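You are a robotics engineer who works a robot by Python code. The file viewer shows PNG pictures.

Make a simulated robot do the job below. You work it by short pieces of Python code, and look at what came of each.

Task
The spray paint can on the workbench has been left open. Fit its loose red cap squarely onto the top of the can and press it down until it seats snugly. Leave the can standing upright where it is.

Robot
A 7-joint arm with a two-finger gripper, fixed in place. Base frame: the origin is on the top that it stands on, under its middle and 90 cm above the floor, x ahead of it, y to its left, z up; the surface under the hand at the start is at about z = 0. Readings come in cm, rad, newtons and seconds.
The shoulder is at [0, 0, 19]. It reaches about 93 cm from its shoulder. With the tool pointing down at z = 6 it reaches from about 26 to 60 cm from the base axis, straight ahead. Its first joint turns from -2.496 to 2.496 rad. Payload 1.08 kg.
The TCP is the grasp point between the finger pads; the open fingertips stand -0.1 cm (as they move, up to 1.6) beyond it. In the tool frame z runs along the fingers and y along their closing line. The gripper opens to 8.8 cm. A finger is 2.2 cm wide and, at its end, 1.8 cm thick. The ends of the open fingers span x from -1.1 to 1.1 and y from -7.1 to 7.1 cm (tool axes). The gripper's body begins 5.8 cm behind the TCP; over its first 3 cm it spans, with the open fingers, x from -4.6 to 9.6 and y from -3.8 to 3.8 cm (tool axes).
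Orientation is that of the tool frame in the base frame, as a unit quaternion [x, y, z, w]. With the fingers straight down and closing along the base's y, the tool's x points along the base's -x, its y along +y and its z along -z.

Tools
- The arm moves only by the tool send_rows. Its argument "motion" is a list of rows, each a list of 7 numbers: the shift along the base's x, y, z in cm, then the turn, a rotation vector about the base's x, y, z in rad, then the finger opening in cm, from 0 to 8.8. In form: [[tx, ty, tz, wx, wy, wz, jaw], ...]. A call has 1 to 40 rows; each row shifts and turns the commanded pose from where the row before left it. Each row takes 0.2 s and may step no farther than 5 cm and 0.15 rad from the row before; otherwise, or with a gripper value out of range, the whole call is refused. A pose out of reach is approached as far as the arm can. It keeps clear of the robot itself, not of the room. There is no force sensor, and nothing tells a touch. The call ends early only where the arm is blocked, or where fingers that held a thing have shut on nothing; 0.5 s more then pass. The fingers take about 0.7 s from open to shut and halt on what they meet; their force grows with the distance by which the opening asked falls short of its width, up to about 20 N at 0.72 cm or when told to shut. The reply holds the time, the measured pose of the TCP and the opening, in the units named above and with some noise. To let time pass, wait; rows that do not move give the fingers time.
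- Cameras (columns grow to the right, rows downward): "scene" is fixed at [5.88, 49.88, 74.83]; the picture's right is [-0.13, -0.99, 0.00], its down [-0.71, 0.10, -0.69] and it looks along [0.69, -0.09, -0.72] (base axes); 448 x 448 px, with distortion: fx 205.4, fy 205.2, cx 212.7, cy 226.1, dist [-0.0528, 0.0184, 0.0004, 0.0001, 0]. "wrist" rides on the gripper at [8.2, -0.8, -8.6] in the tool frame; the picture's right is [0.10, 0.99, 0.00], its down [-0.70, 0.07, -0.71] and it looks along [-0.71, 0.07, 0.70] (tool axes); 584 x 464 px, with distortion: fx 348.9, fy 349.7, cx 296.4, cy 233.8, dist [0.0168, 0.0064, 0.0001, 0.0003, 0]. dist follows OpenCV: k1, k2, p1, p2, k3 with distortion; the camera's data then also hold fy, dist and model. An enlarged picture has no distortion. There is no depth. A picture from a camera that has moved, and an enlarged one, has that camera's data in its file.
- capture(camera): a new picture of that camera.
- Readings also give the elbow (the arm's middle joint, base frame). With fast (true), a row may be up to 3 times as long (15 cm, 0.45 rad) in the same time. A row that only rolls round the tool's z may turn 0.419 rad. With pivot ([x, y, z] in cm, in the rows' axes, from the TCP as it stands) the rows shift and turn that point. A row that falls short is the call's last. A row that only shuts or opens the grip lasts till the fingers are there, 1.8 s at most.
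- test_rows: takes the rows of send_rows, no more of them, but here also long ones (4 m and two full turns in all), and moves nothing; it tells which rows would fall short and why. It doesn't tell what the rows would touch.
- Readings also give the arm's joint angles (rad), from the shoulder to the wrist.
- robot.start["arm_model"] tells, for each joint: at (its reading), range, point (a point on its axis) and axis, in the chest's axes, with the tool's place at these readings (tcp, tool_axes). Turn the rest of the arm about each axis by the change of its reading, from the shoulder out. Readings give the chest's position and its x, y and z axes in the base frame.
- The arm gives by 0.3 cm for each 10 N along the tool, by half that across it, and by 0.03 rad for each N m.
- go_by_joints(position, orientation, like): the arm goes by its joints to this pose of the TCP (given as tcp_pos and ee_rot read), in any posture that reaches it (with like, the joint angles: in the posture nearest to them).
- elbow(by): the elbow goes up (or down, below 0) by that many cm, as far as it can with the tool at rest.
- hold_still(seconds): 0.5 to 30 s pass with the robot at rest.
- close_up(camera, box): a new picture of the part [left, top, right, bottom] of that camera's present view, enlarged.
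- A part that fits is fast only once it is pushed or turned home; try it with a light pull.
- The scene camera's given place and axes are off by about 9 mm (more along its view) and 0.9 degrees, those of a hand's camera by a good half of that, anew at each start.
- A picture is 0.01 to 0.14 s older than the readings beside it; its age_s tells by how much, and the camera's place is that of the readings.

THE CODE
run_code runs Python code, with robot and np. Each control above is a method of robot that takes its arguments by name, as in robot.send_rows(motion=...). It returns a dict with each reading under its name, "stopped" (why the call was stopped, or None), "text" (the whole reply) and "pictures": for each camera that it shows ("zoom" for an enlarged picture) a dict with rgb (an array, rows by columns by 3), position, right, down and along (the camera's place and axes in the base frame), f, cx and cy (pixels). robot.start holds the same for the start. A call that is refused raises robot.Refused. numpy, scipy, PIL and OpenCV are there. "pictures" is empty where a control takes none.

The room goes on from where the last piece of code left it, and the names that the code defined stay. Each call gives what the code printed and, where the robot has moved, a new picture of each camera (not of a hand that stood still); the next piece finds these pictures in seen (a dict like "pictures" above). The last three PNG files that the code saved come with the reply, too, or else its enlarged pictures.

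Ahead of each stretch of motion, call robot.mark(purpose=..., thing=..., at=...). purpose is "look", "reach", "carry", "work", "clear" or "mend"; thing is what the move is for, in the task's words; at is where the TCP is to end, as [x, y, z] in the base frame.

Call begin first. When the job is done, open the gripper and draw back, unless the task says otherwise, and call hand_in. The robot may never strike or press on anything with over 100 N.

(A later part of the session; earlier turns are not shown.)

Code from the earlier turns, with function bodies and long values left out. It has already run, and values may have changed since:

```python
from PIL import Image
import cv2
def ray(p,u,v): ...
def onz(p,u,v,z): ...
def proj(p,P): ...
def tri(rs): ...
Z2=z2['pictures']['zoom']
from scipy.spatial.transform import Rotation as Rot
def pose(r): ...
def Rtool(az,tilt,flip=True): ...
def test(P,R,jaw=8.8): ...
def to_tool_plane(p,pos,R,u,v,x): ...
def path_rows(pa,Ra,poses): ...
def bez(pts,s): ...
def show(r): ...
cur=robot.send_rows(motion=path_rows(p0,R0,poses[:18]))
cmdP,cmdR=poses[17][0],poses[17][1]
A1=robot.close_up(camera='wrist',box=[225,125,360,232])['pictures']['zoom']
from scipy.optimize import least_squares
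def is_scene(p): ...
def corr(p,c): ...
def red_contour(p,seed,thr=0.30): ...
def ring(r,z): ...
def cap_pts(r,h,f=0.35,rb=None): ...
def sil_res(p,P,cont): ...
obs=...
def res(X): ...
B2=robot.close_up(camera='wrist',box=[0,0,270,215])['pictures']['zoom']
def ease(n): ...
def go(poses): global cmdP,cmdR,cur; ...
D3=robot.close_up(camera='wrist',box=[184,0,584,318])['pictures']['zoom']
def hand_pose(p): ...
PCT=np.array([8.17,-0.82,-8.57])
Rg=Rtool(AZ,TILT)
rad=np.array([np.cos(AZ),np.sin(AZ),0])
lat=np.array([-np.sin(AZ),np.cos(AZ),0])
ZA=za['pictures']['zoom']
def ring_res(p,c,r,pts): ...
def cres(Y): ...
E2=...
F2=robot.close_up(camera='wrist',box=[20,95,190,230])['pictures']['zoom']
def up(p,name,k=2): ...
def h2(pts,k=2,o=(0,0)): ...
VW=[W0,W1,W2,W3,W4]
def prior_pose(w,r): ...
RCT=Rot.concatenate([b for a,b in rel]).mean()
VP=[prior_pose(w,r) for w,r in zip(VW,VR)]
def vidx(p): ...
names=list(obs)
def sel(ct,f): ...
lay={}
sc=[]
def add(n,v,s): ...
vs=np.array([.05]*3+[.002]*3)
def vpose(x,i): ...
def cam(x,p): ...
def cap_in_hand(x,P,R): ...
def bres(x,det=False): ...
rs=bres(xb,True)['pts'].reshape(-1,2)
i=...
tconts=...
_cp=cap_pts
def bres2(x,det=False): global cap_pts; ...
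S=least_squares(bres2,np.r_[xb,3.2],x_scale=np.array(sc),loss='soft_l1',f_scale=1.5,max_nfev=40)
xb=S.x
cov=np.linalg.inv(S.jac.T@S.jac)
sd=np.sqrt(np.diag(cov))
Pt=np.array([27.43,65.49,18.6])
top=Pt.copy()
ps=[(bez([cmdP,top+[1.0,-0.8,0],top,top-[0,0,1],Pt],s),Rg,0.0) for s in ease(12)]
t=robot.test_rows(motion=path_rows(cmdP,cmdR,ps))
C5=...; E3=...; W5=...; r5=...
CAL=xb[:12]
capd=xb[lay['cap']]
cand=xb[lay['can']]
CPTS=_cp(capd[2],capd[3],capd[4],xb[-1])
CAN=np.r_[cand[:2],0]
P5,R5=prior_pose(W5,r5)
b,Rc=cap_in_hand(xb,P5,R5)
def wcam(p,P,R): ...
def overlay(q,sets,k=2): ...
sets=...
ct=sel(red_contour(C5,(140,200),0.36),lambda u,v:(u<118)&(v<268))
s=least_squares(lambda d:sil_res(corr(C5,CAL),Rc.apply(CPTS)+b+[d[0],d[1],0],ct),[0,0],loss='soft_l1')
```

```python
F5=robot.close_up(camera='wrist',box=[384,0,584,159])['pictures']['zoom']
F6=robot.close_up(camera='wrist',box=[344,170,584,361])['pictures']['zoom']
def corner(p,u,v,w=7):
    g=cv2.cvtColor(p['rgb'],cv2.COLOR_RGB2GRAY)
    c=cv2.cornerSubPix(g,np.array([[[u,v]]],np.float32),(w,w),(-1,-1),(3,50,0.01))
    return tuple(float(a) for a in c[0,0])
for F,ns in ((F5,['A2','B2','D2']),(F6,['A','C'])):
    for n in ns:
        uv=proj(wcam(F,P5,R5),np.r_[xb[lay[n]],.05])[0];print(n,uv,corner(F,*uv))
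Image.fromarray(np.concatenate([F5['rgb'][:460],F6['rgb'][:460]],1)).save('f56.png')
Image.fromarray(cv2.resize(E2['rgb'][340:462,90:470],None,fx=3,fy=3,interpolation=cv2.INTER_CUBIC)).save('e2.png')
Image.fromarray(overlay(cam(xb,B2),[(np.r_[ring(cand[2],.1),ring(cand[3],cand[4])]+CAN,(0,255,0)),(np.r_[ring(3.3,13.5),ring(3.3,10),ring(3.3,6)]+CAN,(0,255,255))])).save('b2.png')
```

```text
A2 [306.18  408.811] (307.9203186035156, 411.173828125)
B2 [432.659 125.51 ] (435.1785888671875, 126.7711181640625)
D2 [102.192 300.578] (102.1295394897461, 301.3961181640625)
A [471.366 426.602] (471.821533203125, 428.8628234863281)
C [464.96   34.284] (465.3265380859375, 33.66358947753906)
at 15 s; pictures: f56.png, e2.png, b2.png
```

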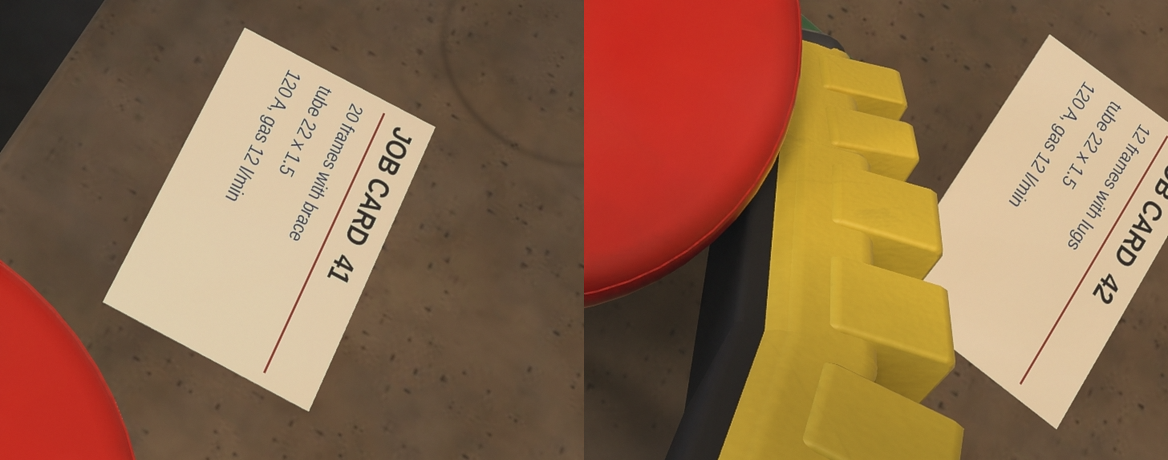

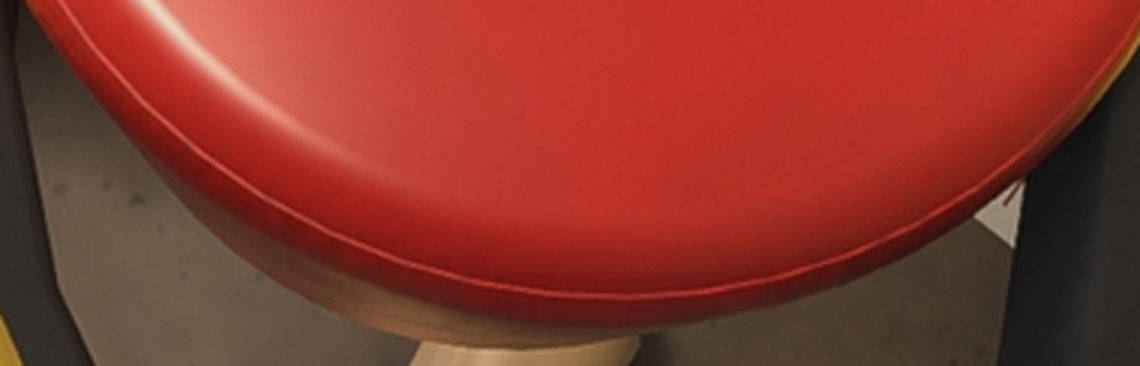

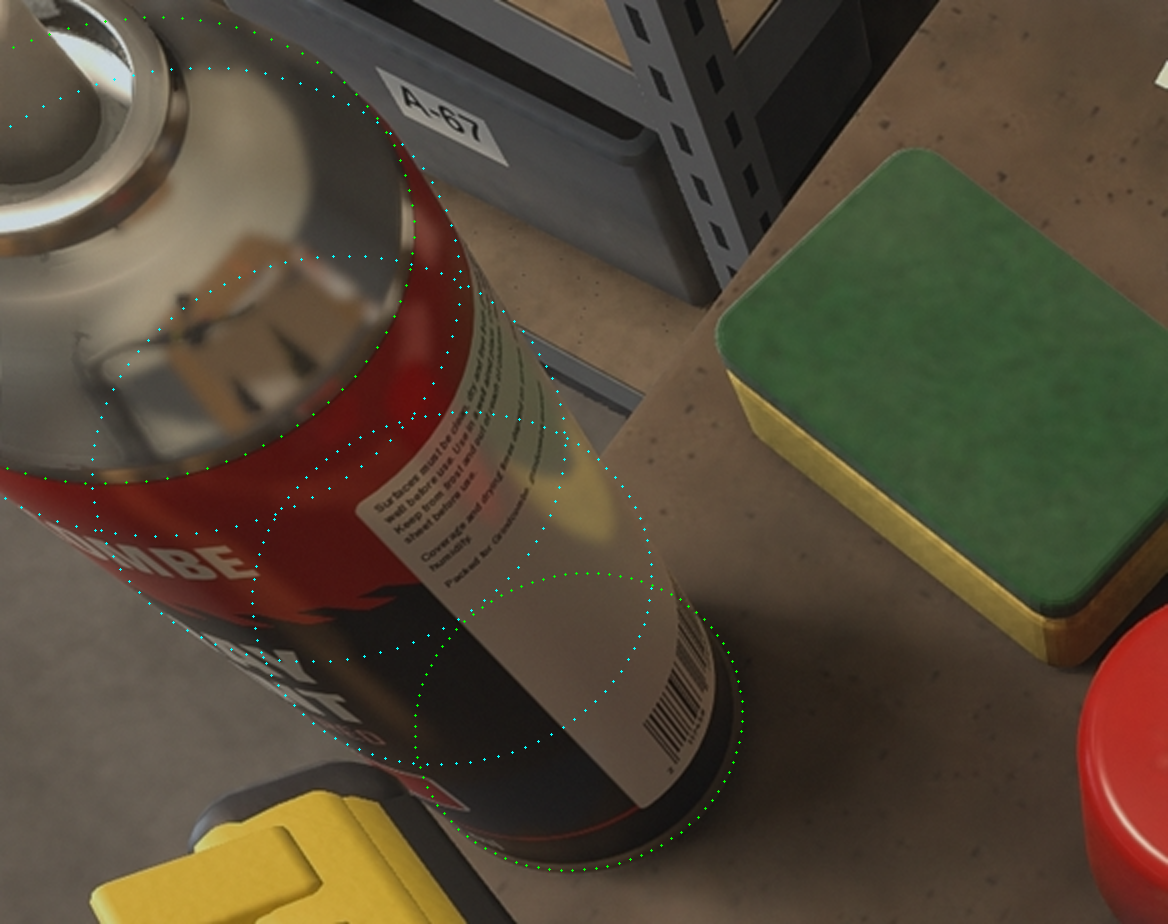

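```python
VW.append(W5);VP.append((P5,R5))
for n,o_ in (('A2',(F5,307.9,411.2)),('B2',(F5,435.2,126.8)),('D2',(F5,102.1,301.4)),('A',(F6,471.8,428.9)),('C',(F6,465.3,33.7))): obs[n].append(o_)
x0=list(xb)
add('v5',np.zeros(6),vs);add('body',[3.25,14.0],.1)
rimE2=np.array(h2([(180,203),(250,264),(330,309),(420,340),(520,349),(620,337)],3,(90,340)))
cC5=sel(red_contour(C5,(140,200),0.42),lambda u,v:(u<118)&(v<268))[::5]
bodyobs=[(E3,np.array(h2([(230,285),(270,330),(480,412),(560,409),(620,396),(670,376)]))),(B2,np.array(h2([(520,333),(600,460),(680,588),(20,507),(150,600),(300,709)]))),(F2,np.array(h2([(960,282),(1020,385),(330,785),(450,847),(560,903)])))]
def bres3(x,det=False):
    global cap_pts
    rb=x[lay['rb']][0]
    cap_pts=lambda r,h,f: _cp(r,h,f,rb)
    try: o=bres(x,True)
    finally: cap_pts=_cp
    o['v5']=x[lay['v5']]/vs
    P=_cp(*x[lay['cap']][2:],rb)
    b,Rc=cap_in_hand(x,*vpose(x,4));o['rim']=sil_res(cam(x,E2),Rc.apply(P)+b,rimE2)/0.7
    b,Rc=cap_in_hand(x,*vpose(x,5));o['c5']=sil_res(cam(x,C5),Rc.apply(P)+b,cC5)/2.5
    c=x[lay['can']];rr,hh=x[lay['body']];B=np.r_[ring(rr,.5),ring(rr,hh)]+[c[0],c[1],0]
    o['body']=np.r_[np.concatenate([sil_res(cam(x,p),B,ct)/1.2 for p,ct in bodyobs]),(c[4]-hh-.3)/.3]
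    return o if det else np.concatenate(list(o.values()))
S=least_squares(bres3,np.array(x0),x_scale=np.array(sc),loss='soft_l1',f_scale=1.5,max_nfev=40);xb=S.x
cov=np.linalg.inv(S.jac.T@S.jac);sd=np.sqrt(np.diag(cov))
for k in ('cal','z0','cap','rb','inh','can','body','v4','v5'): print(k,xb[lay[k]],'sd',sd[lay[k]])
for k,v in bres3(xb,True).items(): print(k,len(v),np.sqrt(np.mean(v**2)).round(2),np.abs(v).max().round(2))
print(bres3(xb,True)['body'])
b,Rc=cap_in_hand(xb,*vpose(xb,5));print('cap bottom',b,'axis',Rc.apply([0,0,1]),'delta',xb[lay['can']][:2]-b[:2],'tcp',vpose(xb,5)[0],cmdP)
```

```text
cal [-0.237  0.193  0.767  0.007 -0.005  0.002  0.962 -0.458 -0.806 -0.01   0.01   0.   ] sd [0.051 0.123 0.152 0.002 0.002 0.003 0.232 0.16  0.217 0.002 0.002 0.003]
z0 [0.007] sd [0.136]
cap [40.288 60.248  3.194  5.144  0.517] sd [0.071 0.118 0.012 0.078 0.098]
rb [3.243] sd [0.013]
inh [-1.804 -0.068  2.012 -0.     0.007] sd [0.103 0.049 0.159 0.004 0.005]
can [27.624 66.108  3.283  3.139 14.445  1.652 16.567  1.319] sd [0.077 0.144 0.035 0.014 0.147 0.009 0.144 0.009]
body [ 3.222 14.161] sd [0.013 0.296]
v4 [ 0.006 -0.061  0.002 -0.     0.001  0.   ] sd [0.032 0.042 0.038 0.002 0.001 0.001]
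v5 [-0.024  0.084 -0.05  -0.001 -0.001 -0.001] sd [0.039 0.051 0.048 0.002 0.002 0.001]
prior 14 1.1 2.19
views 30 0.54 1.65
pts 70 0.55 2.19
captable 331 0.45 2.24
caphand 201 0.69 5.78
ontable 3 0.33 0.42
can 70 0.8 2.48
sym 6 0.54 0.9
v5 6 0.87 1.69
rim 6 0.42 0.77
c5 29 0.27 0.55
body 18 0.52 1.08
[-0.619  0.187  0.423  1.021  0.624 -0.135 -0.318 -0.336 -0.575  0.567 -0.105 -0.311  0.173 -1.077 -0.641  0.055  0.551 -0.053]
cap bottom [27.521 66.281 16.026] axis [0.004 0.002 1.   ] delta [ 0.103 -0.173] tcp [27.383 65.588 18.635] [27.43 65.49 18.6 ]
at 15 s; pictures: none, as the robot has not moved
```

```python
CAL=xb[:12];capd=xb[lay['cap']];cand=xb[lay['can']];RB=xb[lay['rb']][0];CPTS=_cp(capd[2],capd[3],capd[4],RB);CAN=np.r_[cand[:2],0]
Pc=np.array([27.52,65.35,16.8])
robot.mark(purpose='work',thing='red cap',at=[27.52,65.35,16.5])
def z_(z,out=0): return np.array([Pc[0],Pc[1],z])+out*rad
go([(z_(z),Rg,0.0) for z in (18.2,17.7,17.3,17.0,16.8)])
def look():
    d={}
    d['w']=robot.capture(camera='wrist')['pictures']['wrist']
    d['e']=robot.close_up(camera='wrist',box=[150,45,480,307])['pictures']['zoom']
    d['e3']=robot.close_up(camera='wrist',box=[200,230,420,405])['pictures']['zoom']
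    d['c']=robot.close_up(camera='scene',box=[110,285,185,360])['pictures']['zoom']
    P,R=prior_pose(d['w'],cur);d['P'],d['R']=P,R
    print('tcp avg',P,'minus cmd',P-cmdP)
    b,Rc=cap_in_hand(xb,P,R)
    ct=sel(red_contour(d['e'],(290,230),0.33),lambda u,v:(v<230)|((u>440)&(v<335)))[::4]
    s=least_squares(lambda q:sil_res(wcam(d['e'],P,R),Rc.apply(CPTS)+b+q[0]*rad+q[1]*lat+[0,0,q[2]],ct),[0,0,0],loss='soft_l1')
    print('slip rad,lat,z',s.x,'cap bottom',b+s.x[0]*rad+s.x[1]*lat+[0,0,s.x[2]])
    a=cv2.cvtColor(C5['rgb'],cv2.COLOR_RGB2GRAY)[318:365,240:300];g=cv2.cvtColor(d['c']['rgb'],cv2.COLOR_RGB2GRAY)
    k=4;m=cv2.matchTemplate(cv2.resize(g[288:395,210:330],None,fx=k,fy=k,interpolation=cv2.INTER_CUBIC),cv2.resize(a,None,fx=k,fy=k,interpolation=cv2.INTER_CUBIC),cv2.TM_CCOEFF_NORMED)
    _,mx,_,loc=cv2.minMaxLoc(m);print('can label shift px',np.array(loc)/k-30,mx)
    up(d['c'],'c.png');up(d['e3'],'e.png',1)
    return d
L1=look()
```

```text
{'stopped': None, 't': 16.6, 'tcp_pos': [27.6, 65.47, 17.14], 'ee_rot': [0.7, 0.529, 0.383, -0.288], 'gripper_width': 6.11, 'joint angles': [-0.757, 0.419, -0.286, 0.211, 1.738, 0.026, 1.55]}
cmd [27.52 65.35 16.8 ] err [0.08 0.12 0.34] [ 0.004 -0.003  0.002]
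tcp avg [27.594 65.404 17.228] minus cmd [0.074 0.054 0.428]
slip rad,lat,z [ 0.052 -0.012  0.076] cap bottom [27.757 66.157 14.699]
can label shift px [-0.25 -0.25] 0.9898092746734619
at 17 s; pictures: scene, wrist, c.png, e.png
```

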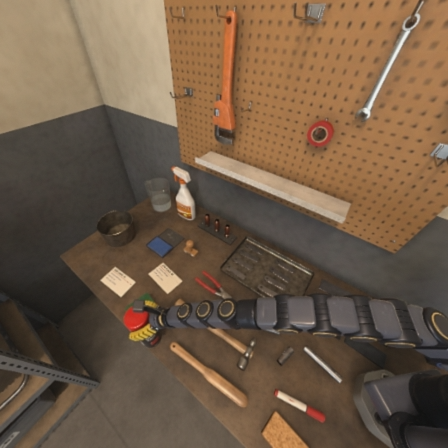

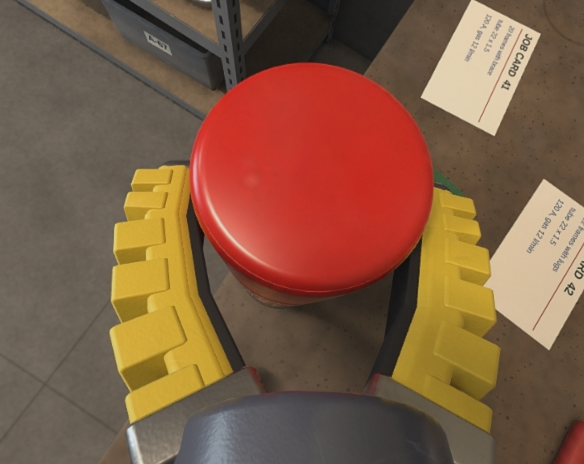

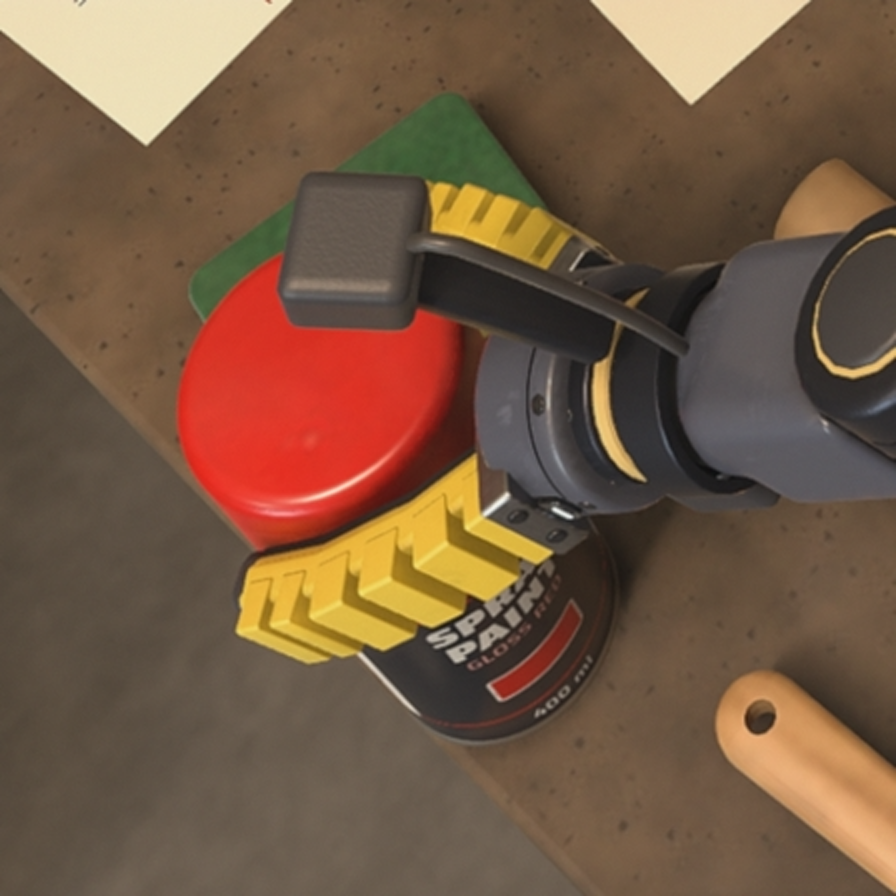

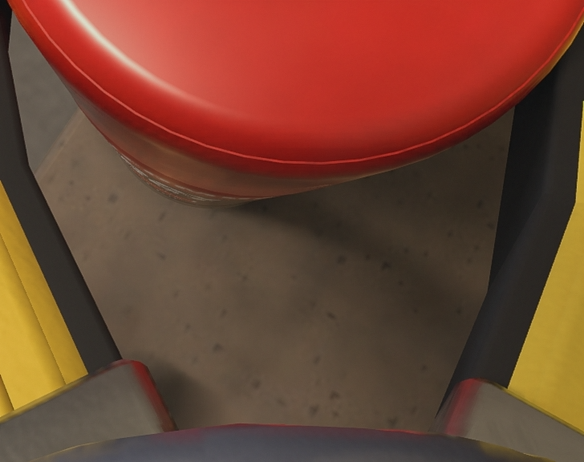

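```python
def strip(p): 
    im=cv2.resize(p['rgb'][100:230,60:440],None,fx=3,fy=3,interpolation=cv2.INTER_CUBIC)
    return (255*(im/255.)**0.7).astype(np.uint8)
Image.fromarray(np.concatenate([strip(E3),strip(L1['e3'])],0)).save('cmp.png')
G1=robot.close_up(camera='wrist',box=[215,250,345,353])['pictures']['zoom']
Image.fromarray(overlay(wcam(G1,L1['P'],L1['R']),[(np.r_[ring(cand[2],.1),ring(cand[3],cand[4])]+CAN,(0,255,0))])[:640]).save('g1.png')
```

```text
at 17 s; pictures: cmp.png, g1.png
```

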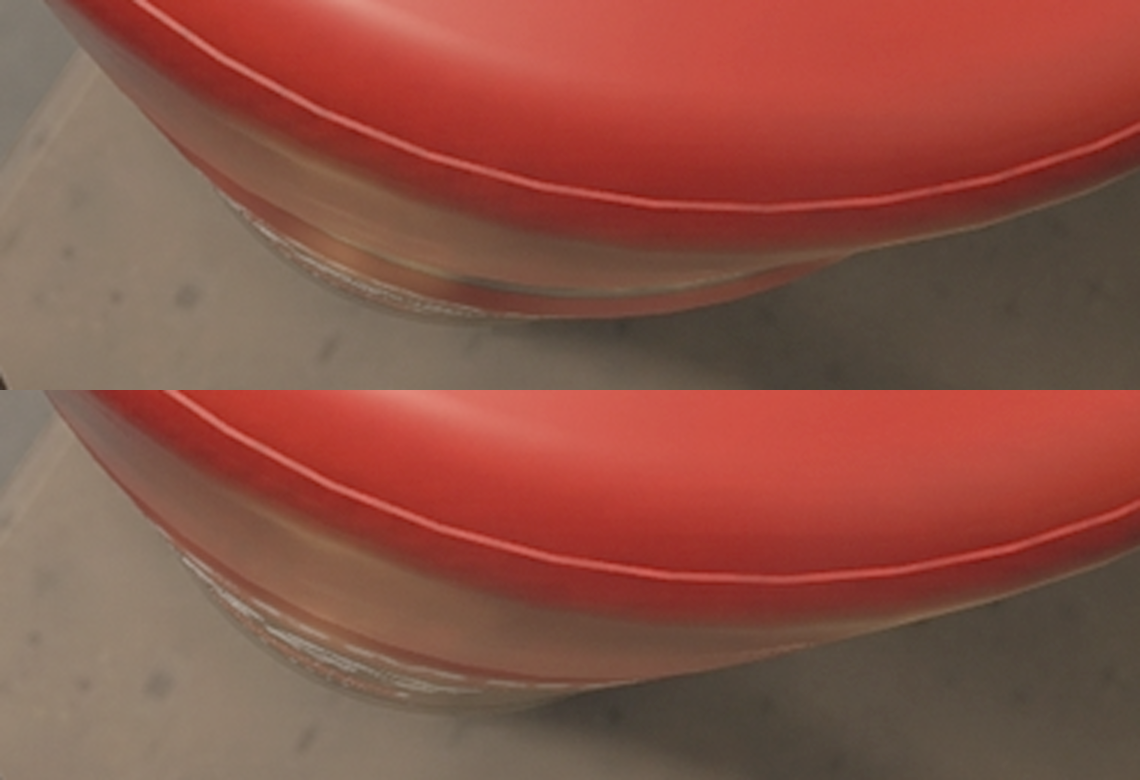

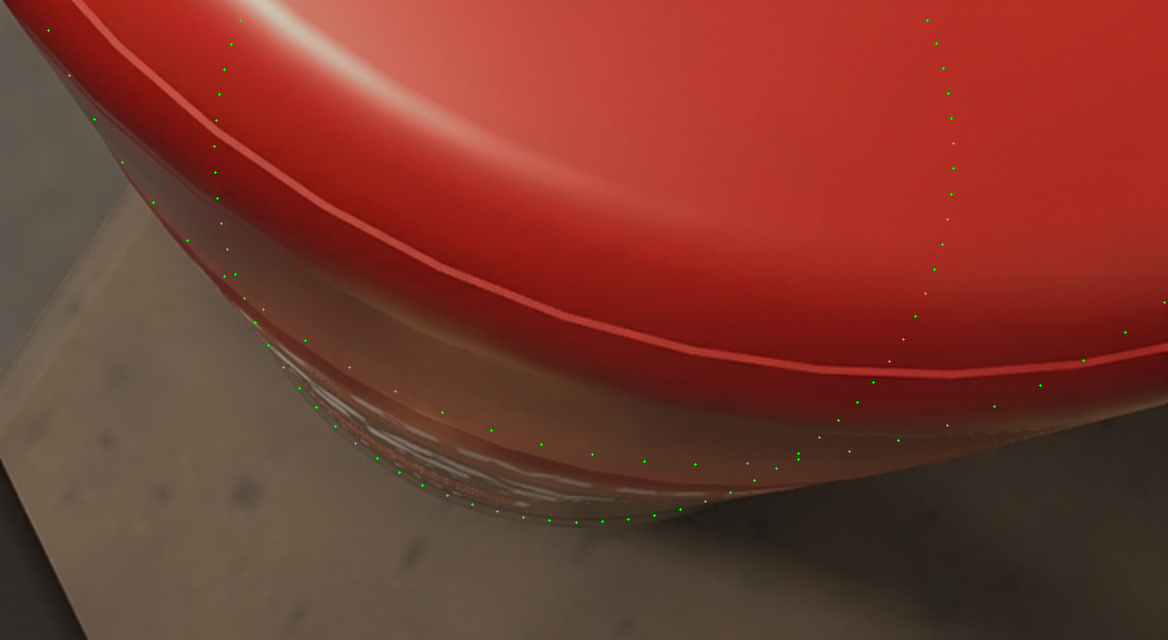

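```python
robot.mark(purpose='work',thing='red cap',at=[27.50,65.35,16.25])
Pc[0]=27.49
go([(z_(z),Rg,0.0) for z in (16.6,16.4,16.25)])
L2=look()
Image.fromarray(np.concatenate([strip(L1['e3']),strip(L2['e3'])],0)).save('cmp.png')
```

```text
{'stopped': None, 't': 17.5, 'tcp_pos': [27.45, 65.38, 16.8], 'ee_rot': [0.7, 0.529, 0.384, -0.287], 'gripper_width': 6.03, 'joint angles': [-0.724, 0.424, -0.309, 0.206, 1.747, 0.023, 1.552]}
cmd [27.49 65.35 16.25] err [-0.04  0.03  0.55] [ 0.004 -0.006  0.   ]
tcp avg [27.45  65.334 16.776] minus cmd [-0.04  -0.016  0.526]
slip rad,lat,z [ 0.143 -0.021  0.586] cap bottom [27.654 66.172 14.758]
can label shift px [ 0.25 -1.25] 0.9861462712287903
at 17 s; pictures: scene, wrist, c.png, e.png, cmp.png
```

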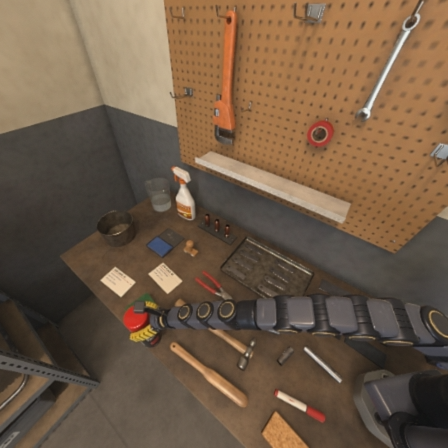

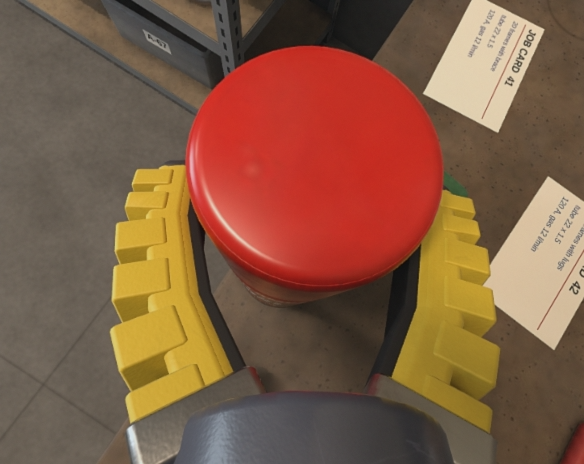

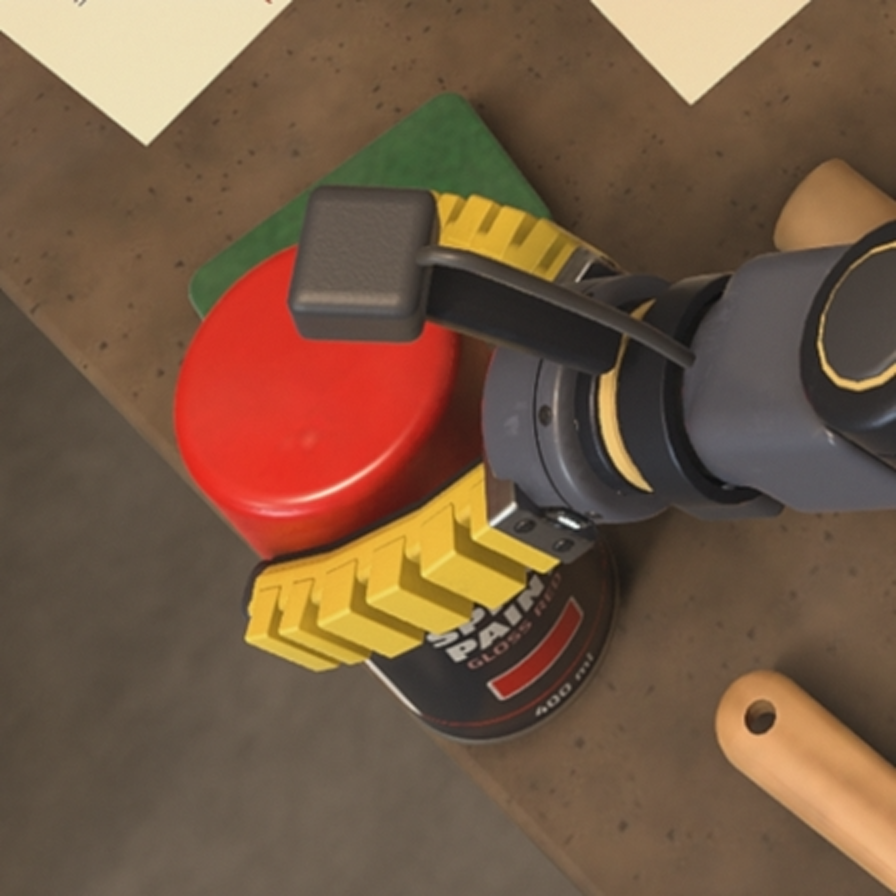

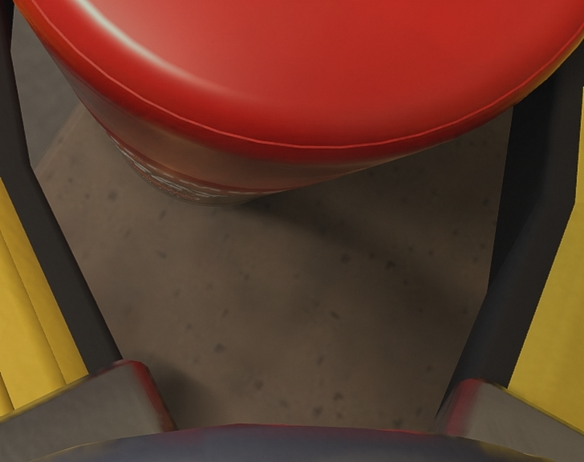

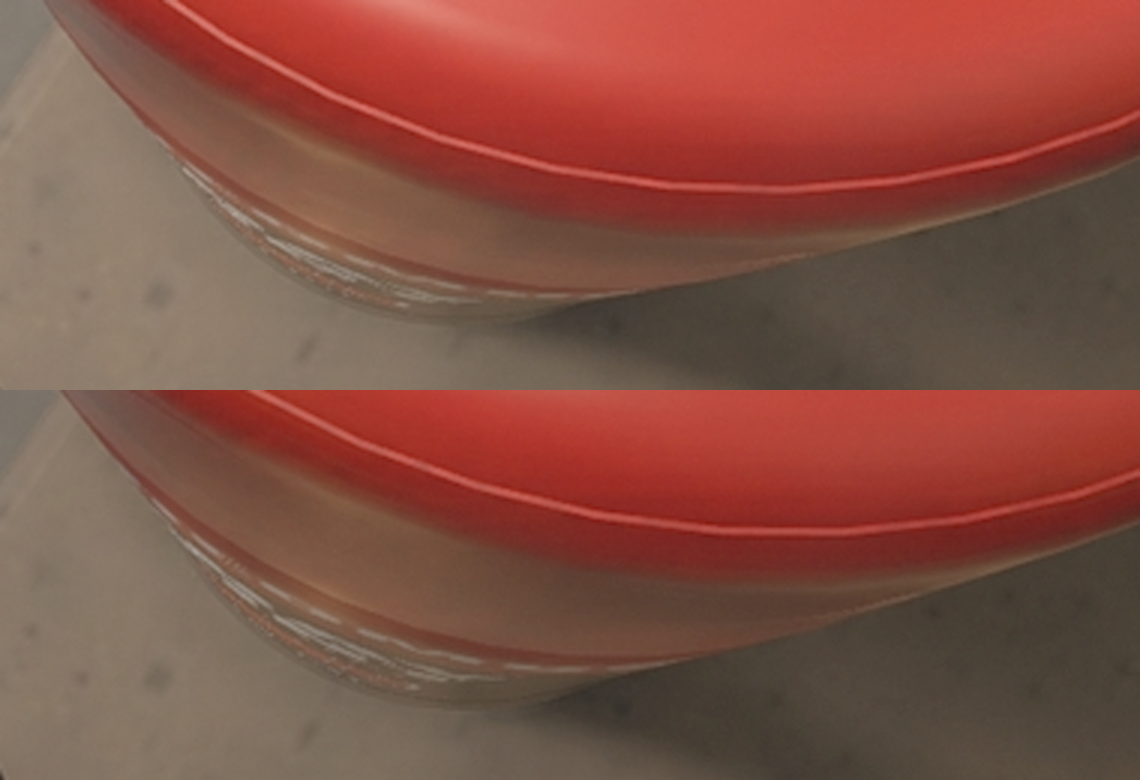

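```python
robot.mark(purpose='work',thing='red cap',at=[27.49,65.35,17.3])
go([(z_(z),Rg,0.0) for z in (16.6,16.9,17.15,17.3)])
L3=look()
Image.fromarray(np.concatenate([strip(L2['e3']),strip(L3['e3'])],0)).save('cmp.png')
```

```text
{'stopped': None, 't': 18.6, 'tcp_pos': [27.45, 65.28, 17.24], 'ee_rot': [0.701, 0.53, 0.382, -0.286], 'gripper_width': 6.03, 'joint angles': [-0.777, 0.417, -0.272, 0.215, 1.728, 0.028, 1.55]}
cmd [27.49 65.35 17.3 ] err [-0.04 -0.07 -0.06] [-0.001 -0.004  0.001]
tcp avg [27.451 65.361 17.257] minus cmd [-0.039  0.011 -0.043]
slip rad,lat,z [ 0.155 -0.022  0.594] cap bottom [27.651 66.2   15.242]
can label shift px [ 0.75 -1.  ] 0.9924824833869934
at 19 s; pictures: scene, wrist, c.png, e.png, cmp.png
```

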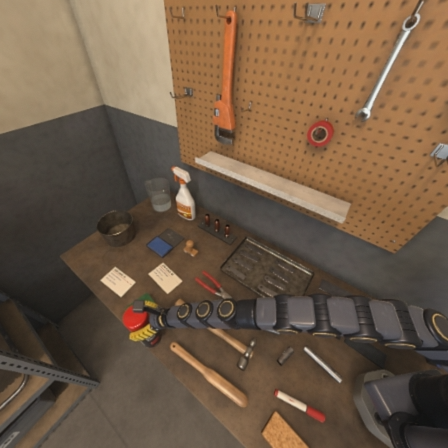

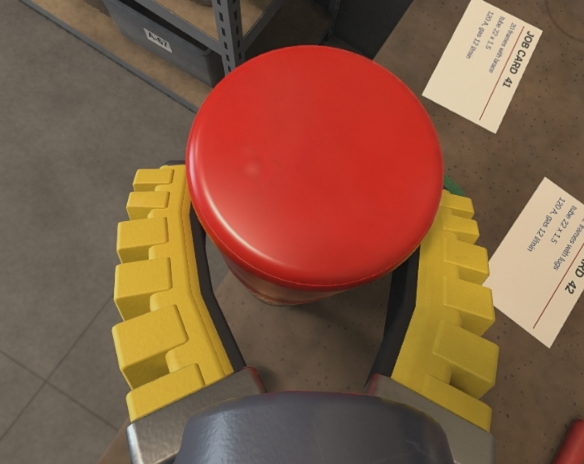

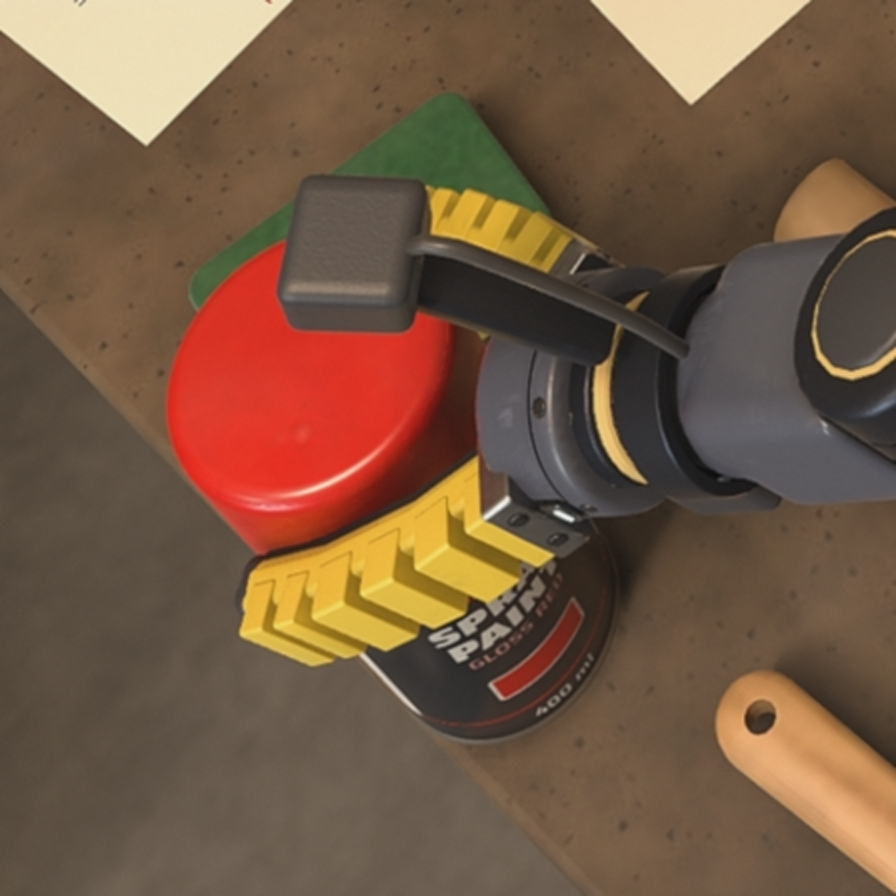

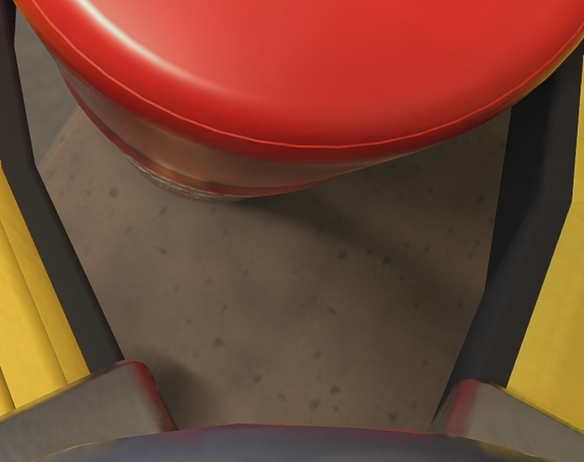

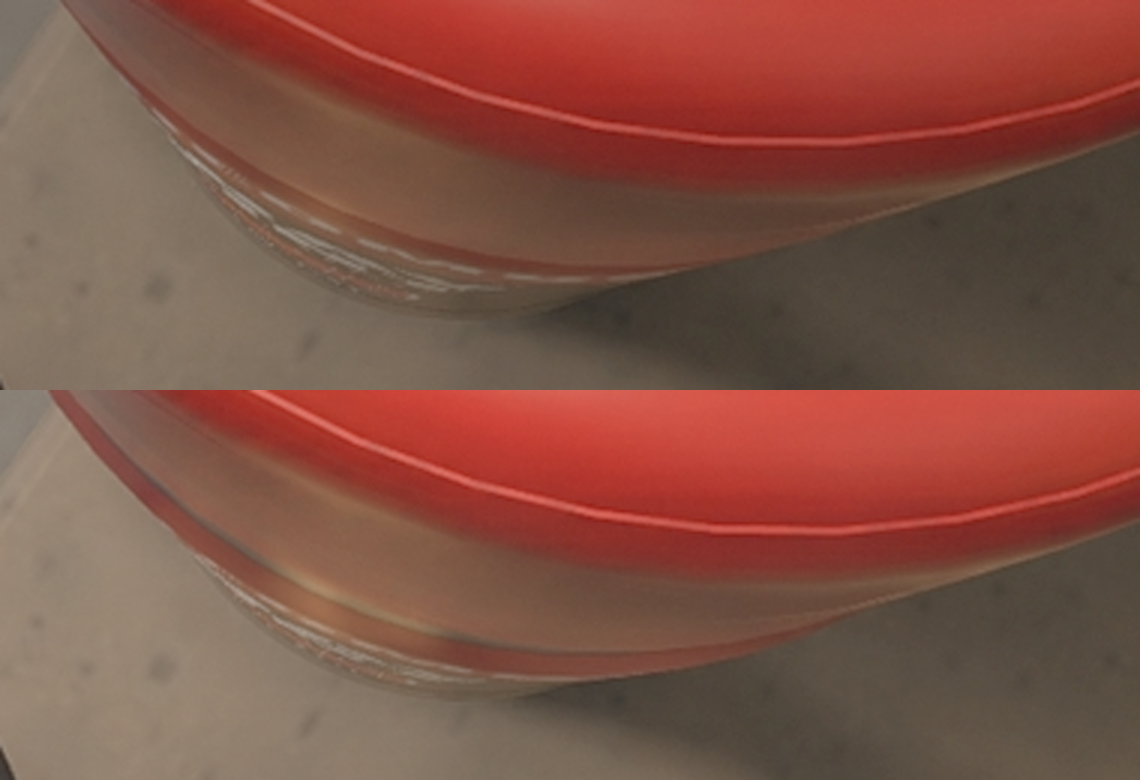

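```python
def refine_hand(d,P,R):
    w=d['w'];q=wcam(w,P,R);ob=[]
    for n in ('A2','B2','D2','A','C'):
        Xw=np.r_[xb[lay[n]],.04];uv=proj(q,Xw)[0]
        if 6<uv[0]<578 and 6<uv[1]<458:
            c=np.array(corner(w,*uv,4))
            if np.linalg.norm(c-uv)<4: ob.append((Xw,c))
    def f(x):
        q=wcam(w,P+x[:3],Rot.from_rotvec(x[3:])*R)
        return np.r_[x/vs,np.concatenate([(proj(q,Xw)[0]-c)/.4 for Xw,c in ob])]
    x=least_squares(f,np.zeros(6),x_scale=vs).x
    return P+x[:3],Rot.from_rotvec(x[3:])*R
def seam(p,u0=60,u1=520):
    # bright seam line on the cap's near side
    g=cv2.GaussianBlur(p['rgb'][...,1].astype(np.float32),(0,0),.7);r=g-cv2.GaussianBlur(g,(0,0),2.5)
    red=cv2.GaussianBlur(p['rgb'][...,0].astype(np.float32)-p['rgb'][...,1],(0,0),3)>70
    return np.array([(u,np.argmax((r*red)[60:185,u])+60) for u in range(150,470,8)],float)
L0=dict(w=W5,e=E2,e3=E3,c=C5,P=P5,R=R5)
rims={0:[(260,207),(350,248),(450,274),(550,287),(650,286),(720,277)],
1:[(200,160),(280,213),(380,258),(480,283),(570,291),(700,281)],
2:[(170,122),(260,182),(360,228),(470,257),(580,268),(720,262)],
3:[(160,96),(250,163),(350,215),(480,250),(600,264),(720,256)]}
sm=None
for i,d in enumerate((L0,L1,L2,L3)):
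    P,R=refine_hand(d,d['P'],d['R']);b,Rc=cap_in_hand(xb,P,R)
    ct=sel(red_contour(d['e'],(290,230),0.33),lambda u,v:(v<200)|((u>440)&(v<300)))[::10]
    cs=sel(red_contour(d['c'],(140,200),0.42),lambda u,v:(u<122)&(v<268))[::5]
    rim=np.array(h2(rims[i],3,(60,100)));sp=seam(d['e3'])
    if i==0:
        sm=least_squares(lambda q:sil_res(wcam(d['e3'],P,R),Rc.apply(ring(q[0],capd[3]-.35))+b,sp),[3.1],loss='soft_l1');print('seam',sm.x,np.abs(sm.fun).mean());SEAM=ring(sm.x[0],capd[3]-.35)
    def pf(q): return b+q[:3],Rot.from_rotvec([q[3],q[4],0])*Rc
    def f(q):
        bb,RR=pf(q);M=RR.apply(CPTS)+bb
        return np.r_[sil_res(wcam(d['e'],P,R),M,ct)/2,sil_res(corr(d['c'],CAL),M,cs)/3,sil_res(wcam(d['e3'],P,R),RR.apply(ring(RB,0))+bb,rim)/1,sil_res(wcam(d['e3'],P,R),RR.apply(SEAM)+bb,sp)/2]
    s=least_squares(f,np.zeros(5),x_scale=[.1,.1,.1,.01,.01],loss='soft_l1');bb,RR=pf(s.x);a=RR.apply([0,0,1])
    print(i,'hand',P,'bottom rad/lat/z',round((bb-CAN)@rad,2),round((bb-CAN)@lat,2),round(bb[2],2),'tilt deg',np.degrees([a@rad,a@lat]).round(1),np.abs(s.fun).mean().round(2))
Image.fromarray(np.concatenate([cv2.resize(d['c']['rgb'][270:390,190:330],None,fx=3,fy=3,interpolation=cv2.INTER_CUBIC) for d in (L0,L2,L3)],1)).save('base.png')
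```

```text
seam [3.085] 0.9569998941099385
0 hand [27.426 65.509 18.659] bottom rad/lat/z 0.05 0.14 16.06 tilt deg [ 0.4 -1.2] 0.33
1 hand [27.615 65.391 17.282] bottom rad/lat/z 0.0 -0.1 14.79 tilt deg [ 0.7 -0.9] 0.32
2 hand [27.516 65.333 16.794] bottom rad/lat/z -0.0 -0.03 14.81 tilt deg [ 1.  -0.8] 0.3
3 hand [27.514 65.334 17.275] bottom rad/lat/z 0.02 -0.05 15.28 tilt deg [ 1.  -0.5] 0.31
at 19 s; pictures: base.png
```

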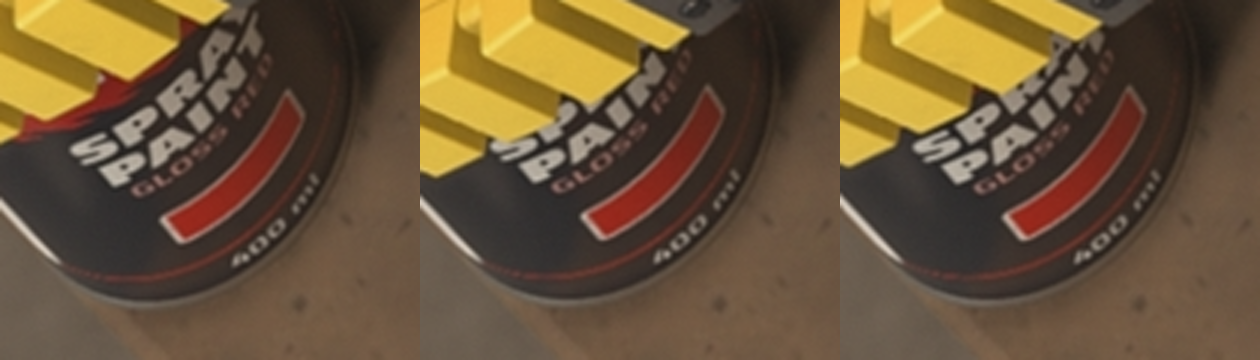

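```python
a=0.7*np.radians(1.0*rad-0.6*lat)
Rg2=Rot.from_rotvec([a[1],-a[0],0])*Rg
robot.mark(purpose='mend',thing='red cap',at=[27.49,65.35,16.6])
go([(z_(z),Rg2,0.0) for z in (18.3,19.4,19.8,19.2,18.2,17.4,16.9,16.6)])
L4=look()
robot.mark(purpose='reach',thing='top of the red cap',at=[float(v) for v in z_(21.5,0.5)])
go([(z_(16.75),Rg2,7.2),(z_(17.4),Rg2,7.6),(z_(19.2),Rg2,7.6),(z_(21.2),Rg2,7.6),(z_(22.3,0.2),Rg2,7.0),(z_(22.6,0.4),Rg2,4.5),(z_(22.6,0.5),Rg2,2.0),(z_(22.5,0.5),Rg2,0.0)])
W6=robot.capture(camera='wrist')['pictures']['wrist'];r6=cur
H1=robot.close_up(camera='wrist',box=[160,100,460,338])['pictures']['zoom']
C6=robot.close_up(camera='scene',box=[110,285,185,360])['pictures']['zoom']
up(C6,'c6.png');up(H1,'h1.png')
```

```text
{'stopped': None, 't': 20.4, 'tcp_pos': [27.55, 65.3, 16.79], 'ee_rot': [0.696, 0.528, 0.39, -0.291], 'gripper_width': 6.03, 'joint angles': [-0.667, 0.429, -0.349, 0.197, 1.768, 0.016, 1.548]}
cmd [27.49 65.35 16.6 ] err [ 0.06 -0.05  0.19] [ 0.009 -0.002  0.003]
tcp avg [27.533 65.341 16.787] minus cmd [ 0.043 -0.009  0.187]
slip rad,lat,z [ 0.157 -0.018  0.581] cap bottom [27.755 66.23  14.775]
can label shift px [-0.25 -1.5 ] 0.9738945364952087
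{'stopped': None, 't': 27.1, 'tcp_pos': [27.59, 65.76, 22.48], 'ee_rot': [0.698, 0.528, 0.389, -0.287], 'gripper_width': 0.0, 'joint angles': [-1.073, 0.377, -0.047, 0.241, 1.33, 0.044, 1.768]}
cmd [27.628 65.831 22.5  ] err [-0.038 -0.071 -0.02 ] [ 0.001 -0.003 -0.002]
at 27 s; pictures: scene, wrist, e.png, c6.png, h1.png
```

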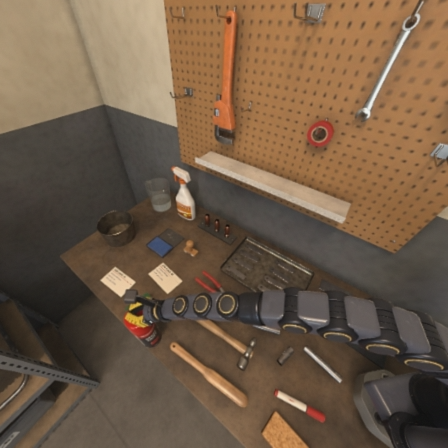

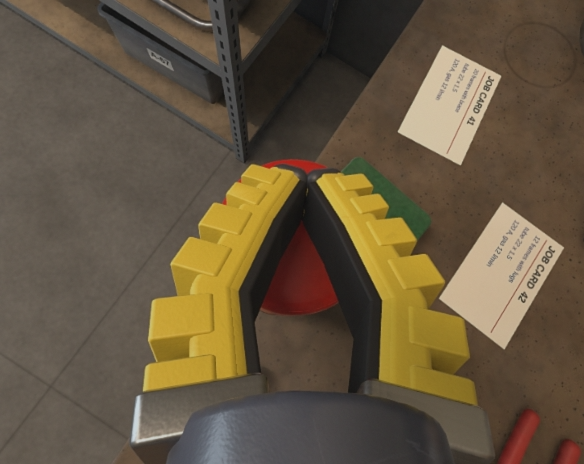

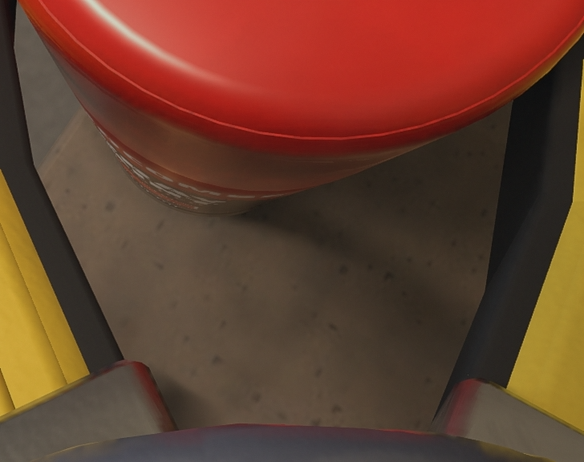

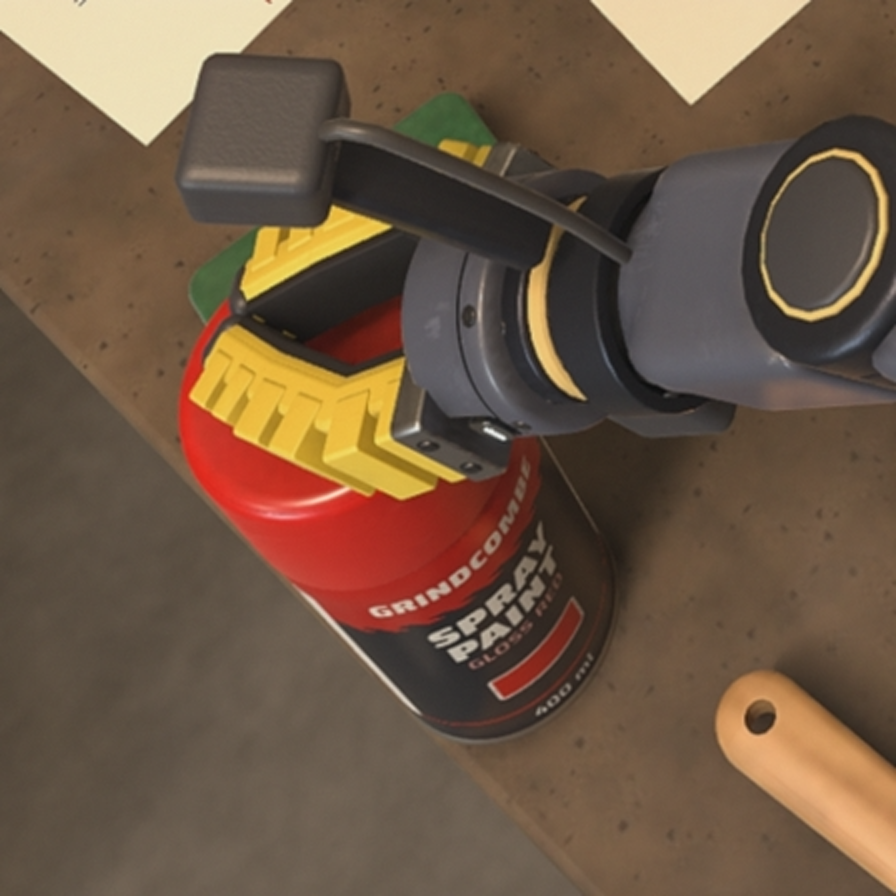

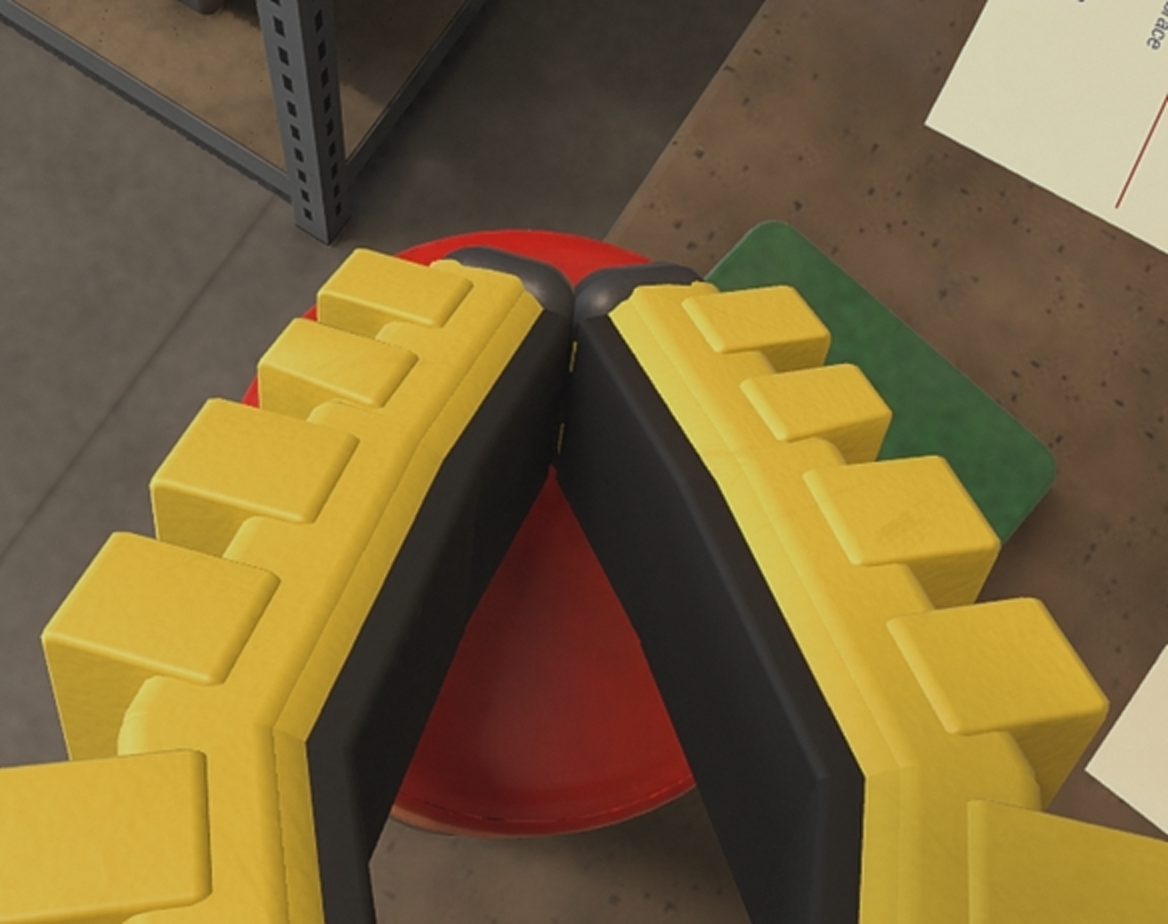

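```python
P6,R6=prior_pose(W6,r6);P6,R6=refine_hand(dict(w=W6),P6,R6)
q=wcam(H1,P6,R6)
for uv,x in [((480,247),1.0),((660,264),1.0),((575,295),1.0),((553,467),-1.1),((360,249),1.1),((790,286),1.1)]:
    T=to_tool_plane(q,P6,R6,*h2([uv])[0],x);Tl=T.copy();Tl[0]=-1.0;Wl=P6+R6.apply(Tl)-CAN
    print(uv,T,'lower edge rad/lat/z',round(Wl@rad,2),round(Wl@lat,2),round(Wl[2],2))
def cap_z(c):
    cs=sel(red_contour(c,(130,255),0.42),lambda u,v:(u<128)&(v<272)&(v>175)&(u<90+np.abs(v-205)*0.62+6))[::3]
    s=least_squares(lambda z:sil_res(corr(c,CAL),CPTS+CAN+[0.05,0,z[0]],cs),[14.8],loss='soft_l1');return s.x,np.abs(s.fun).mean()
print(cap_z(C6))
rim6=h2([(300,586),(340,591),(400,575),(450,540),(490,495)])
print('rim z',least_squares(lambda z:ring_res(corr(C6,CAL),CAN+[0.05,0,z[0]],RB,rim6),[14.8]).x)
def crop(c): return cv2.resize(c['rgb'][190:350,110:310],None,fx=3,fy=3,interpolation=cv2.INTER_CUBIC)
print({k:(ZA[k],C6[k]) for k in ('f','cx','cy')})
k=C6['f']/ZA['f'];M=np.array([[k,0,C6['cx']-k*ZA['cx']],[0,k,C6['cy']-k*ZA['cy']]])
ZAw=dict(C6);ZAw['rgb']=cv2.warpAffine(ZA['rgb'],M,(448,448))
Image.fromarray(np.concatenate([crop(ZAw),crop(C6)],1)).save('cmp.png')
```

```text
(480, 247) [ 1.    -0.816  1.605] lower edge rad/lat/z 0.46 0.69 20.84
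(660, 264) [1.    0.719 1.578] lower edge rad/lat/z 0.43 -0.85 20.87
(575, 295) [ 1.    -0.02   1.026] lower edge rad/lat/z -0.03 -0.1 21.15
(553, 467) [-1.1    0.03   1.229] lower edge rad/lat/z 0.14 -0.16 21.05
(360, 249) [ 1.1   -1.796  1.278] lower edge rad/lat/z 0.18 1.67 21.0
(790, 286) [1.1   1.778 1.265] lower edge rad/lat/z 0.16 -1.9 21.05
(array([14.711]), np.float64(1.4321369921368836))
rim z [14.624]
{'f': (1166.6, 1170.5), 'cx': (603.7, 604.5), 'cy': (-382.9, -337.7)}
at 27 s; pictures: cmp.png
```

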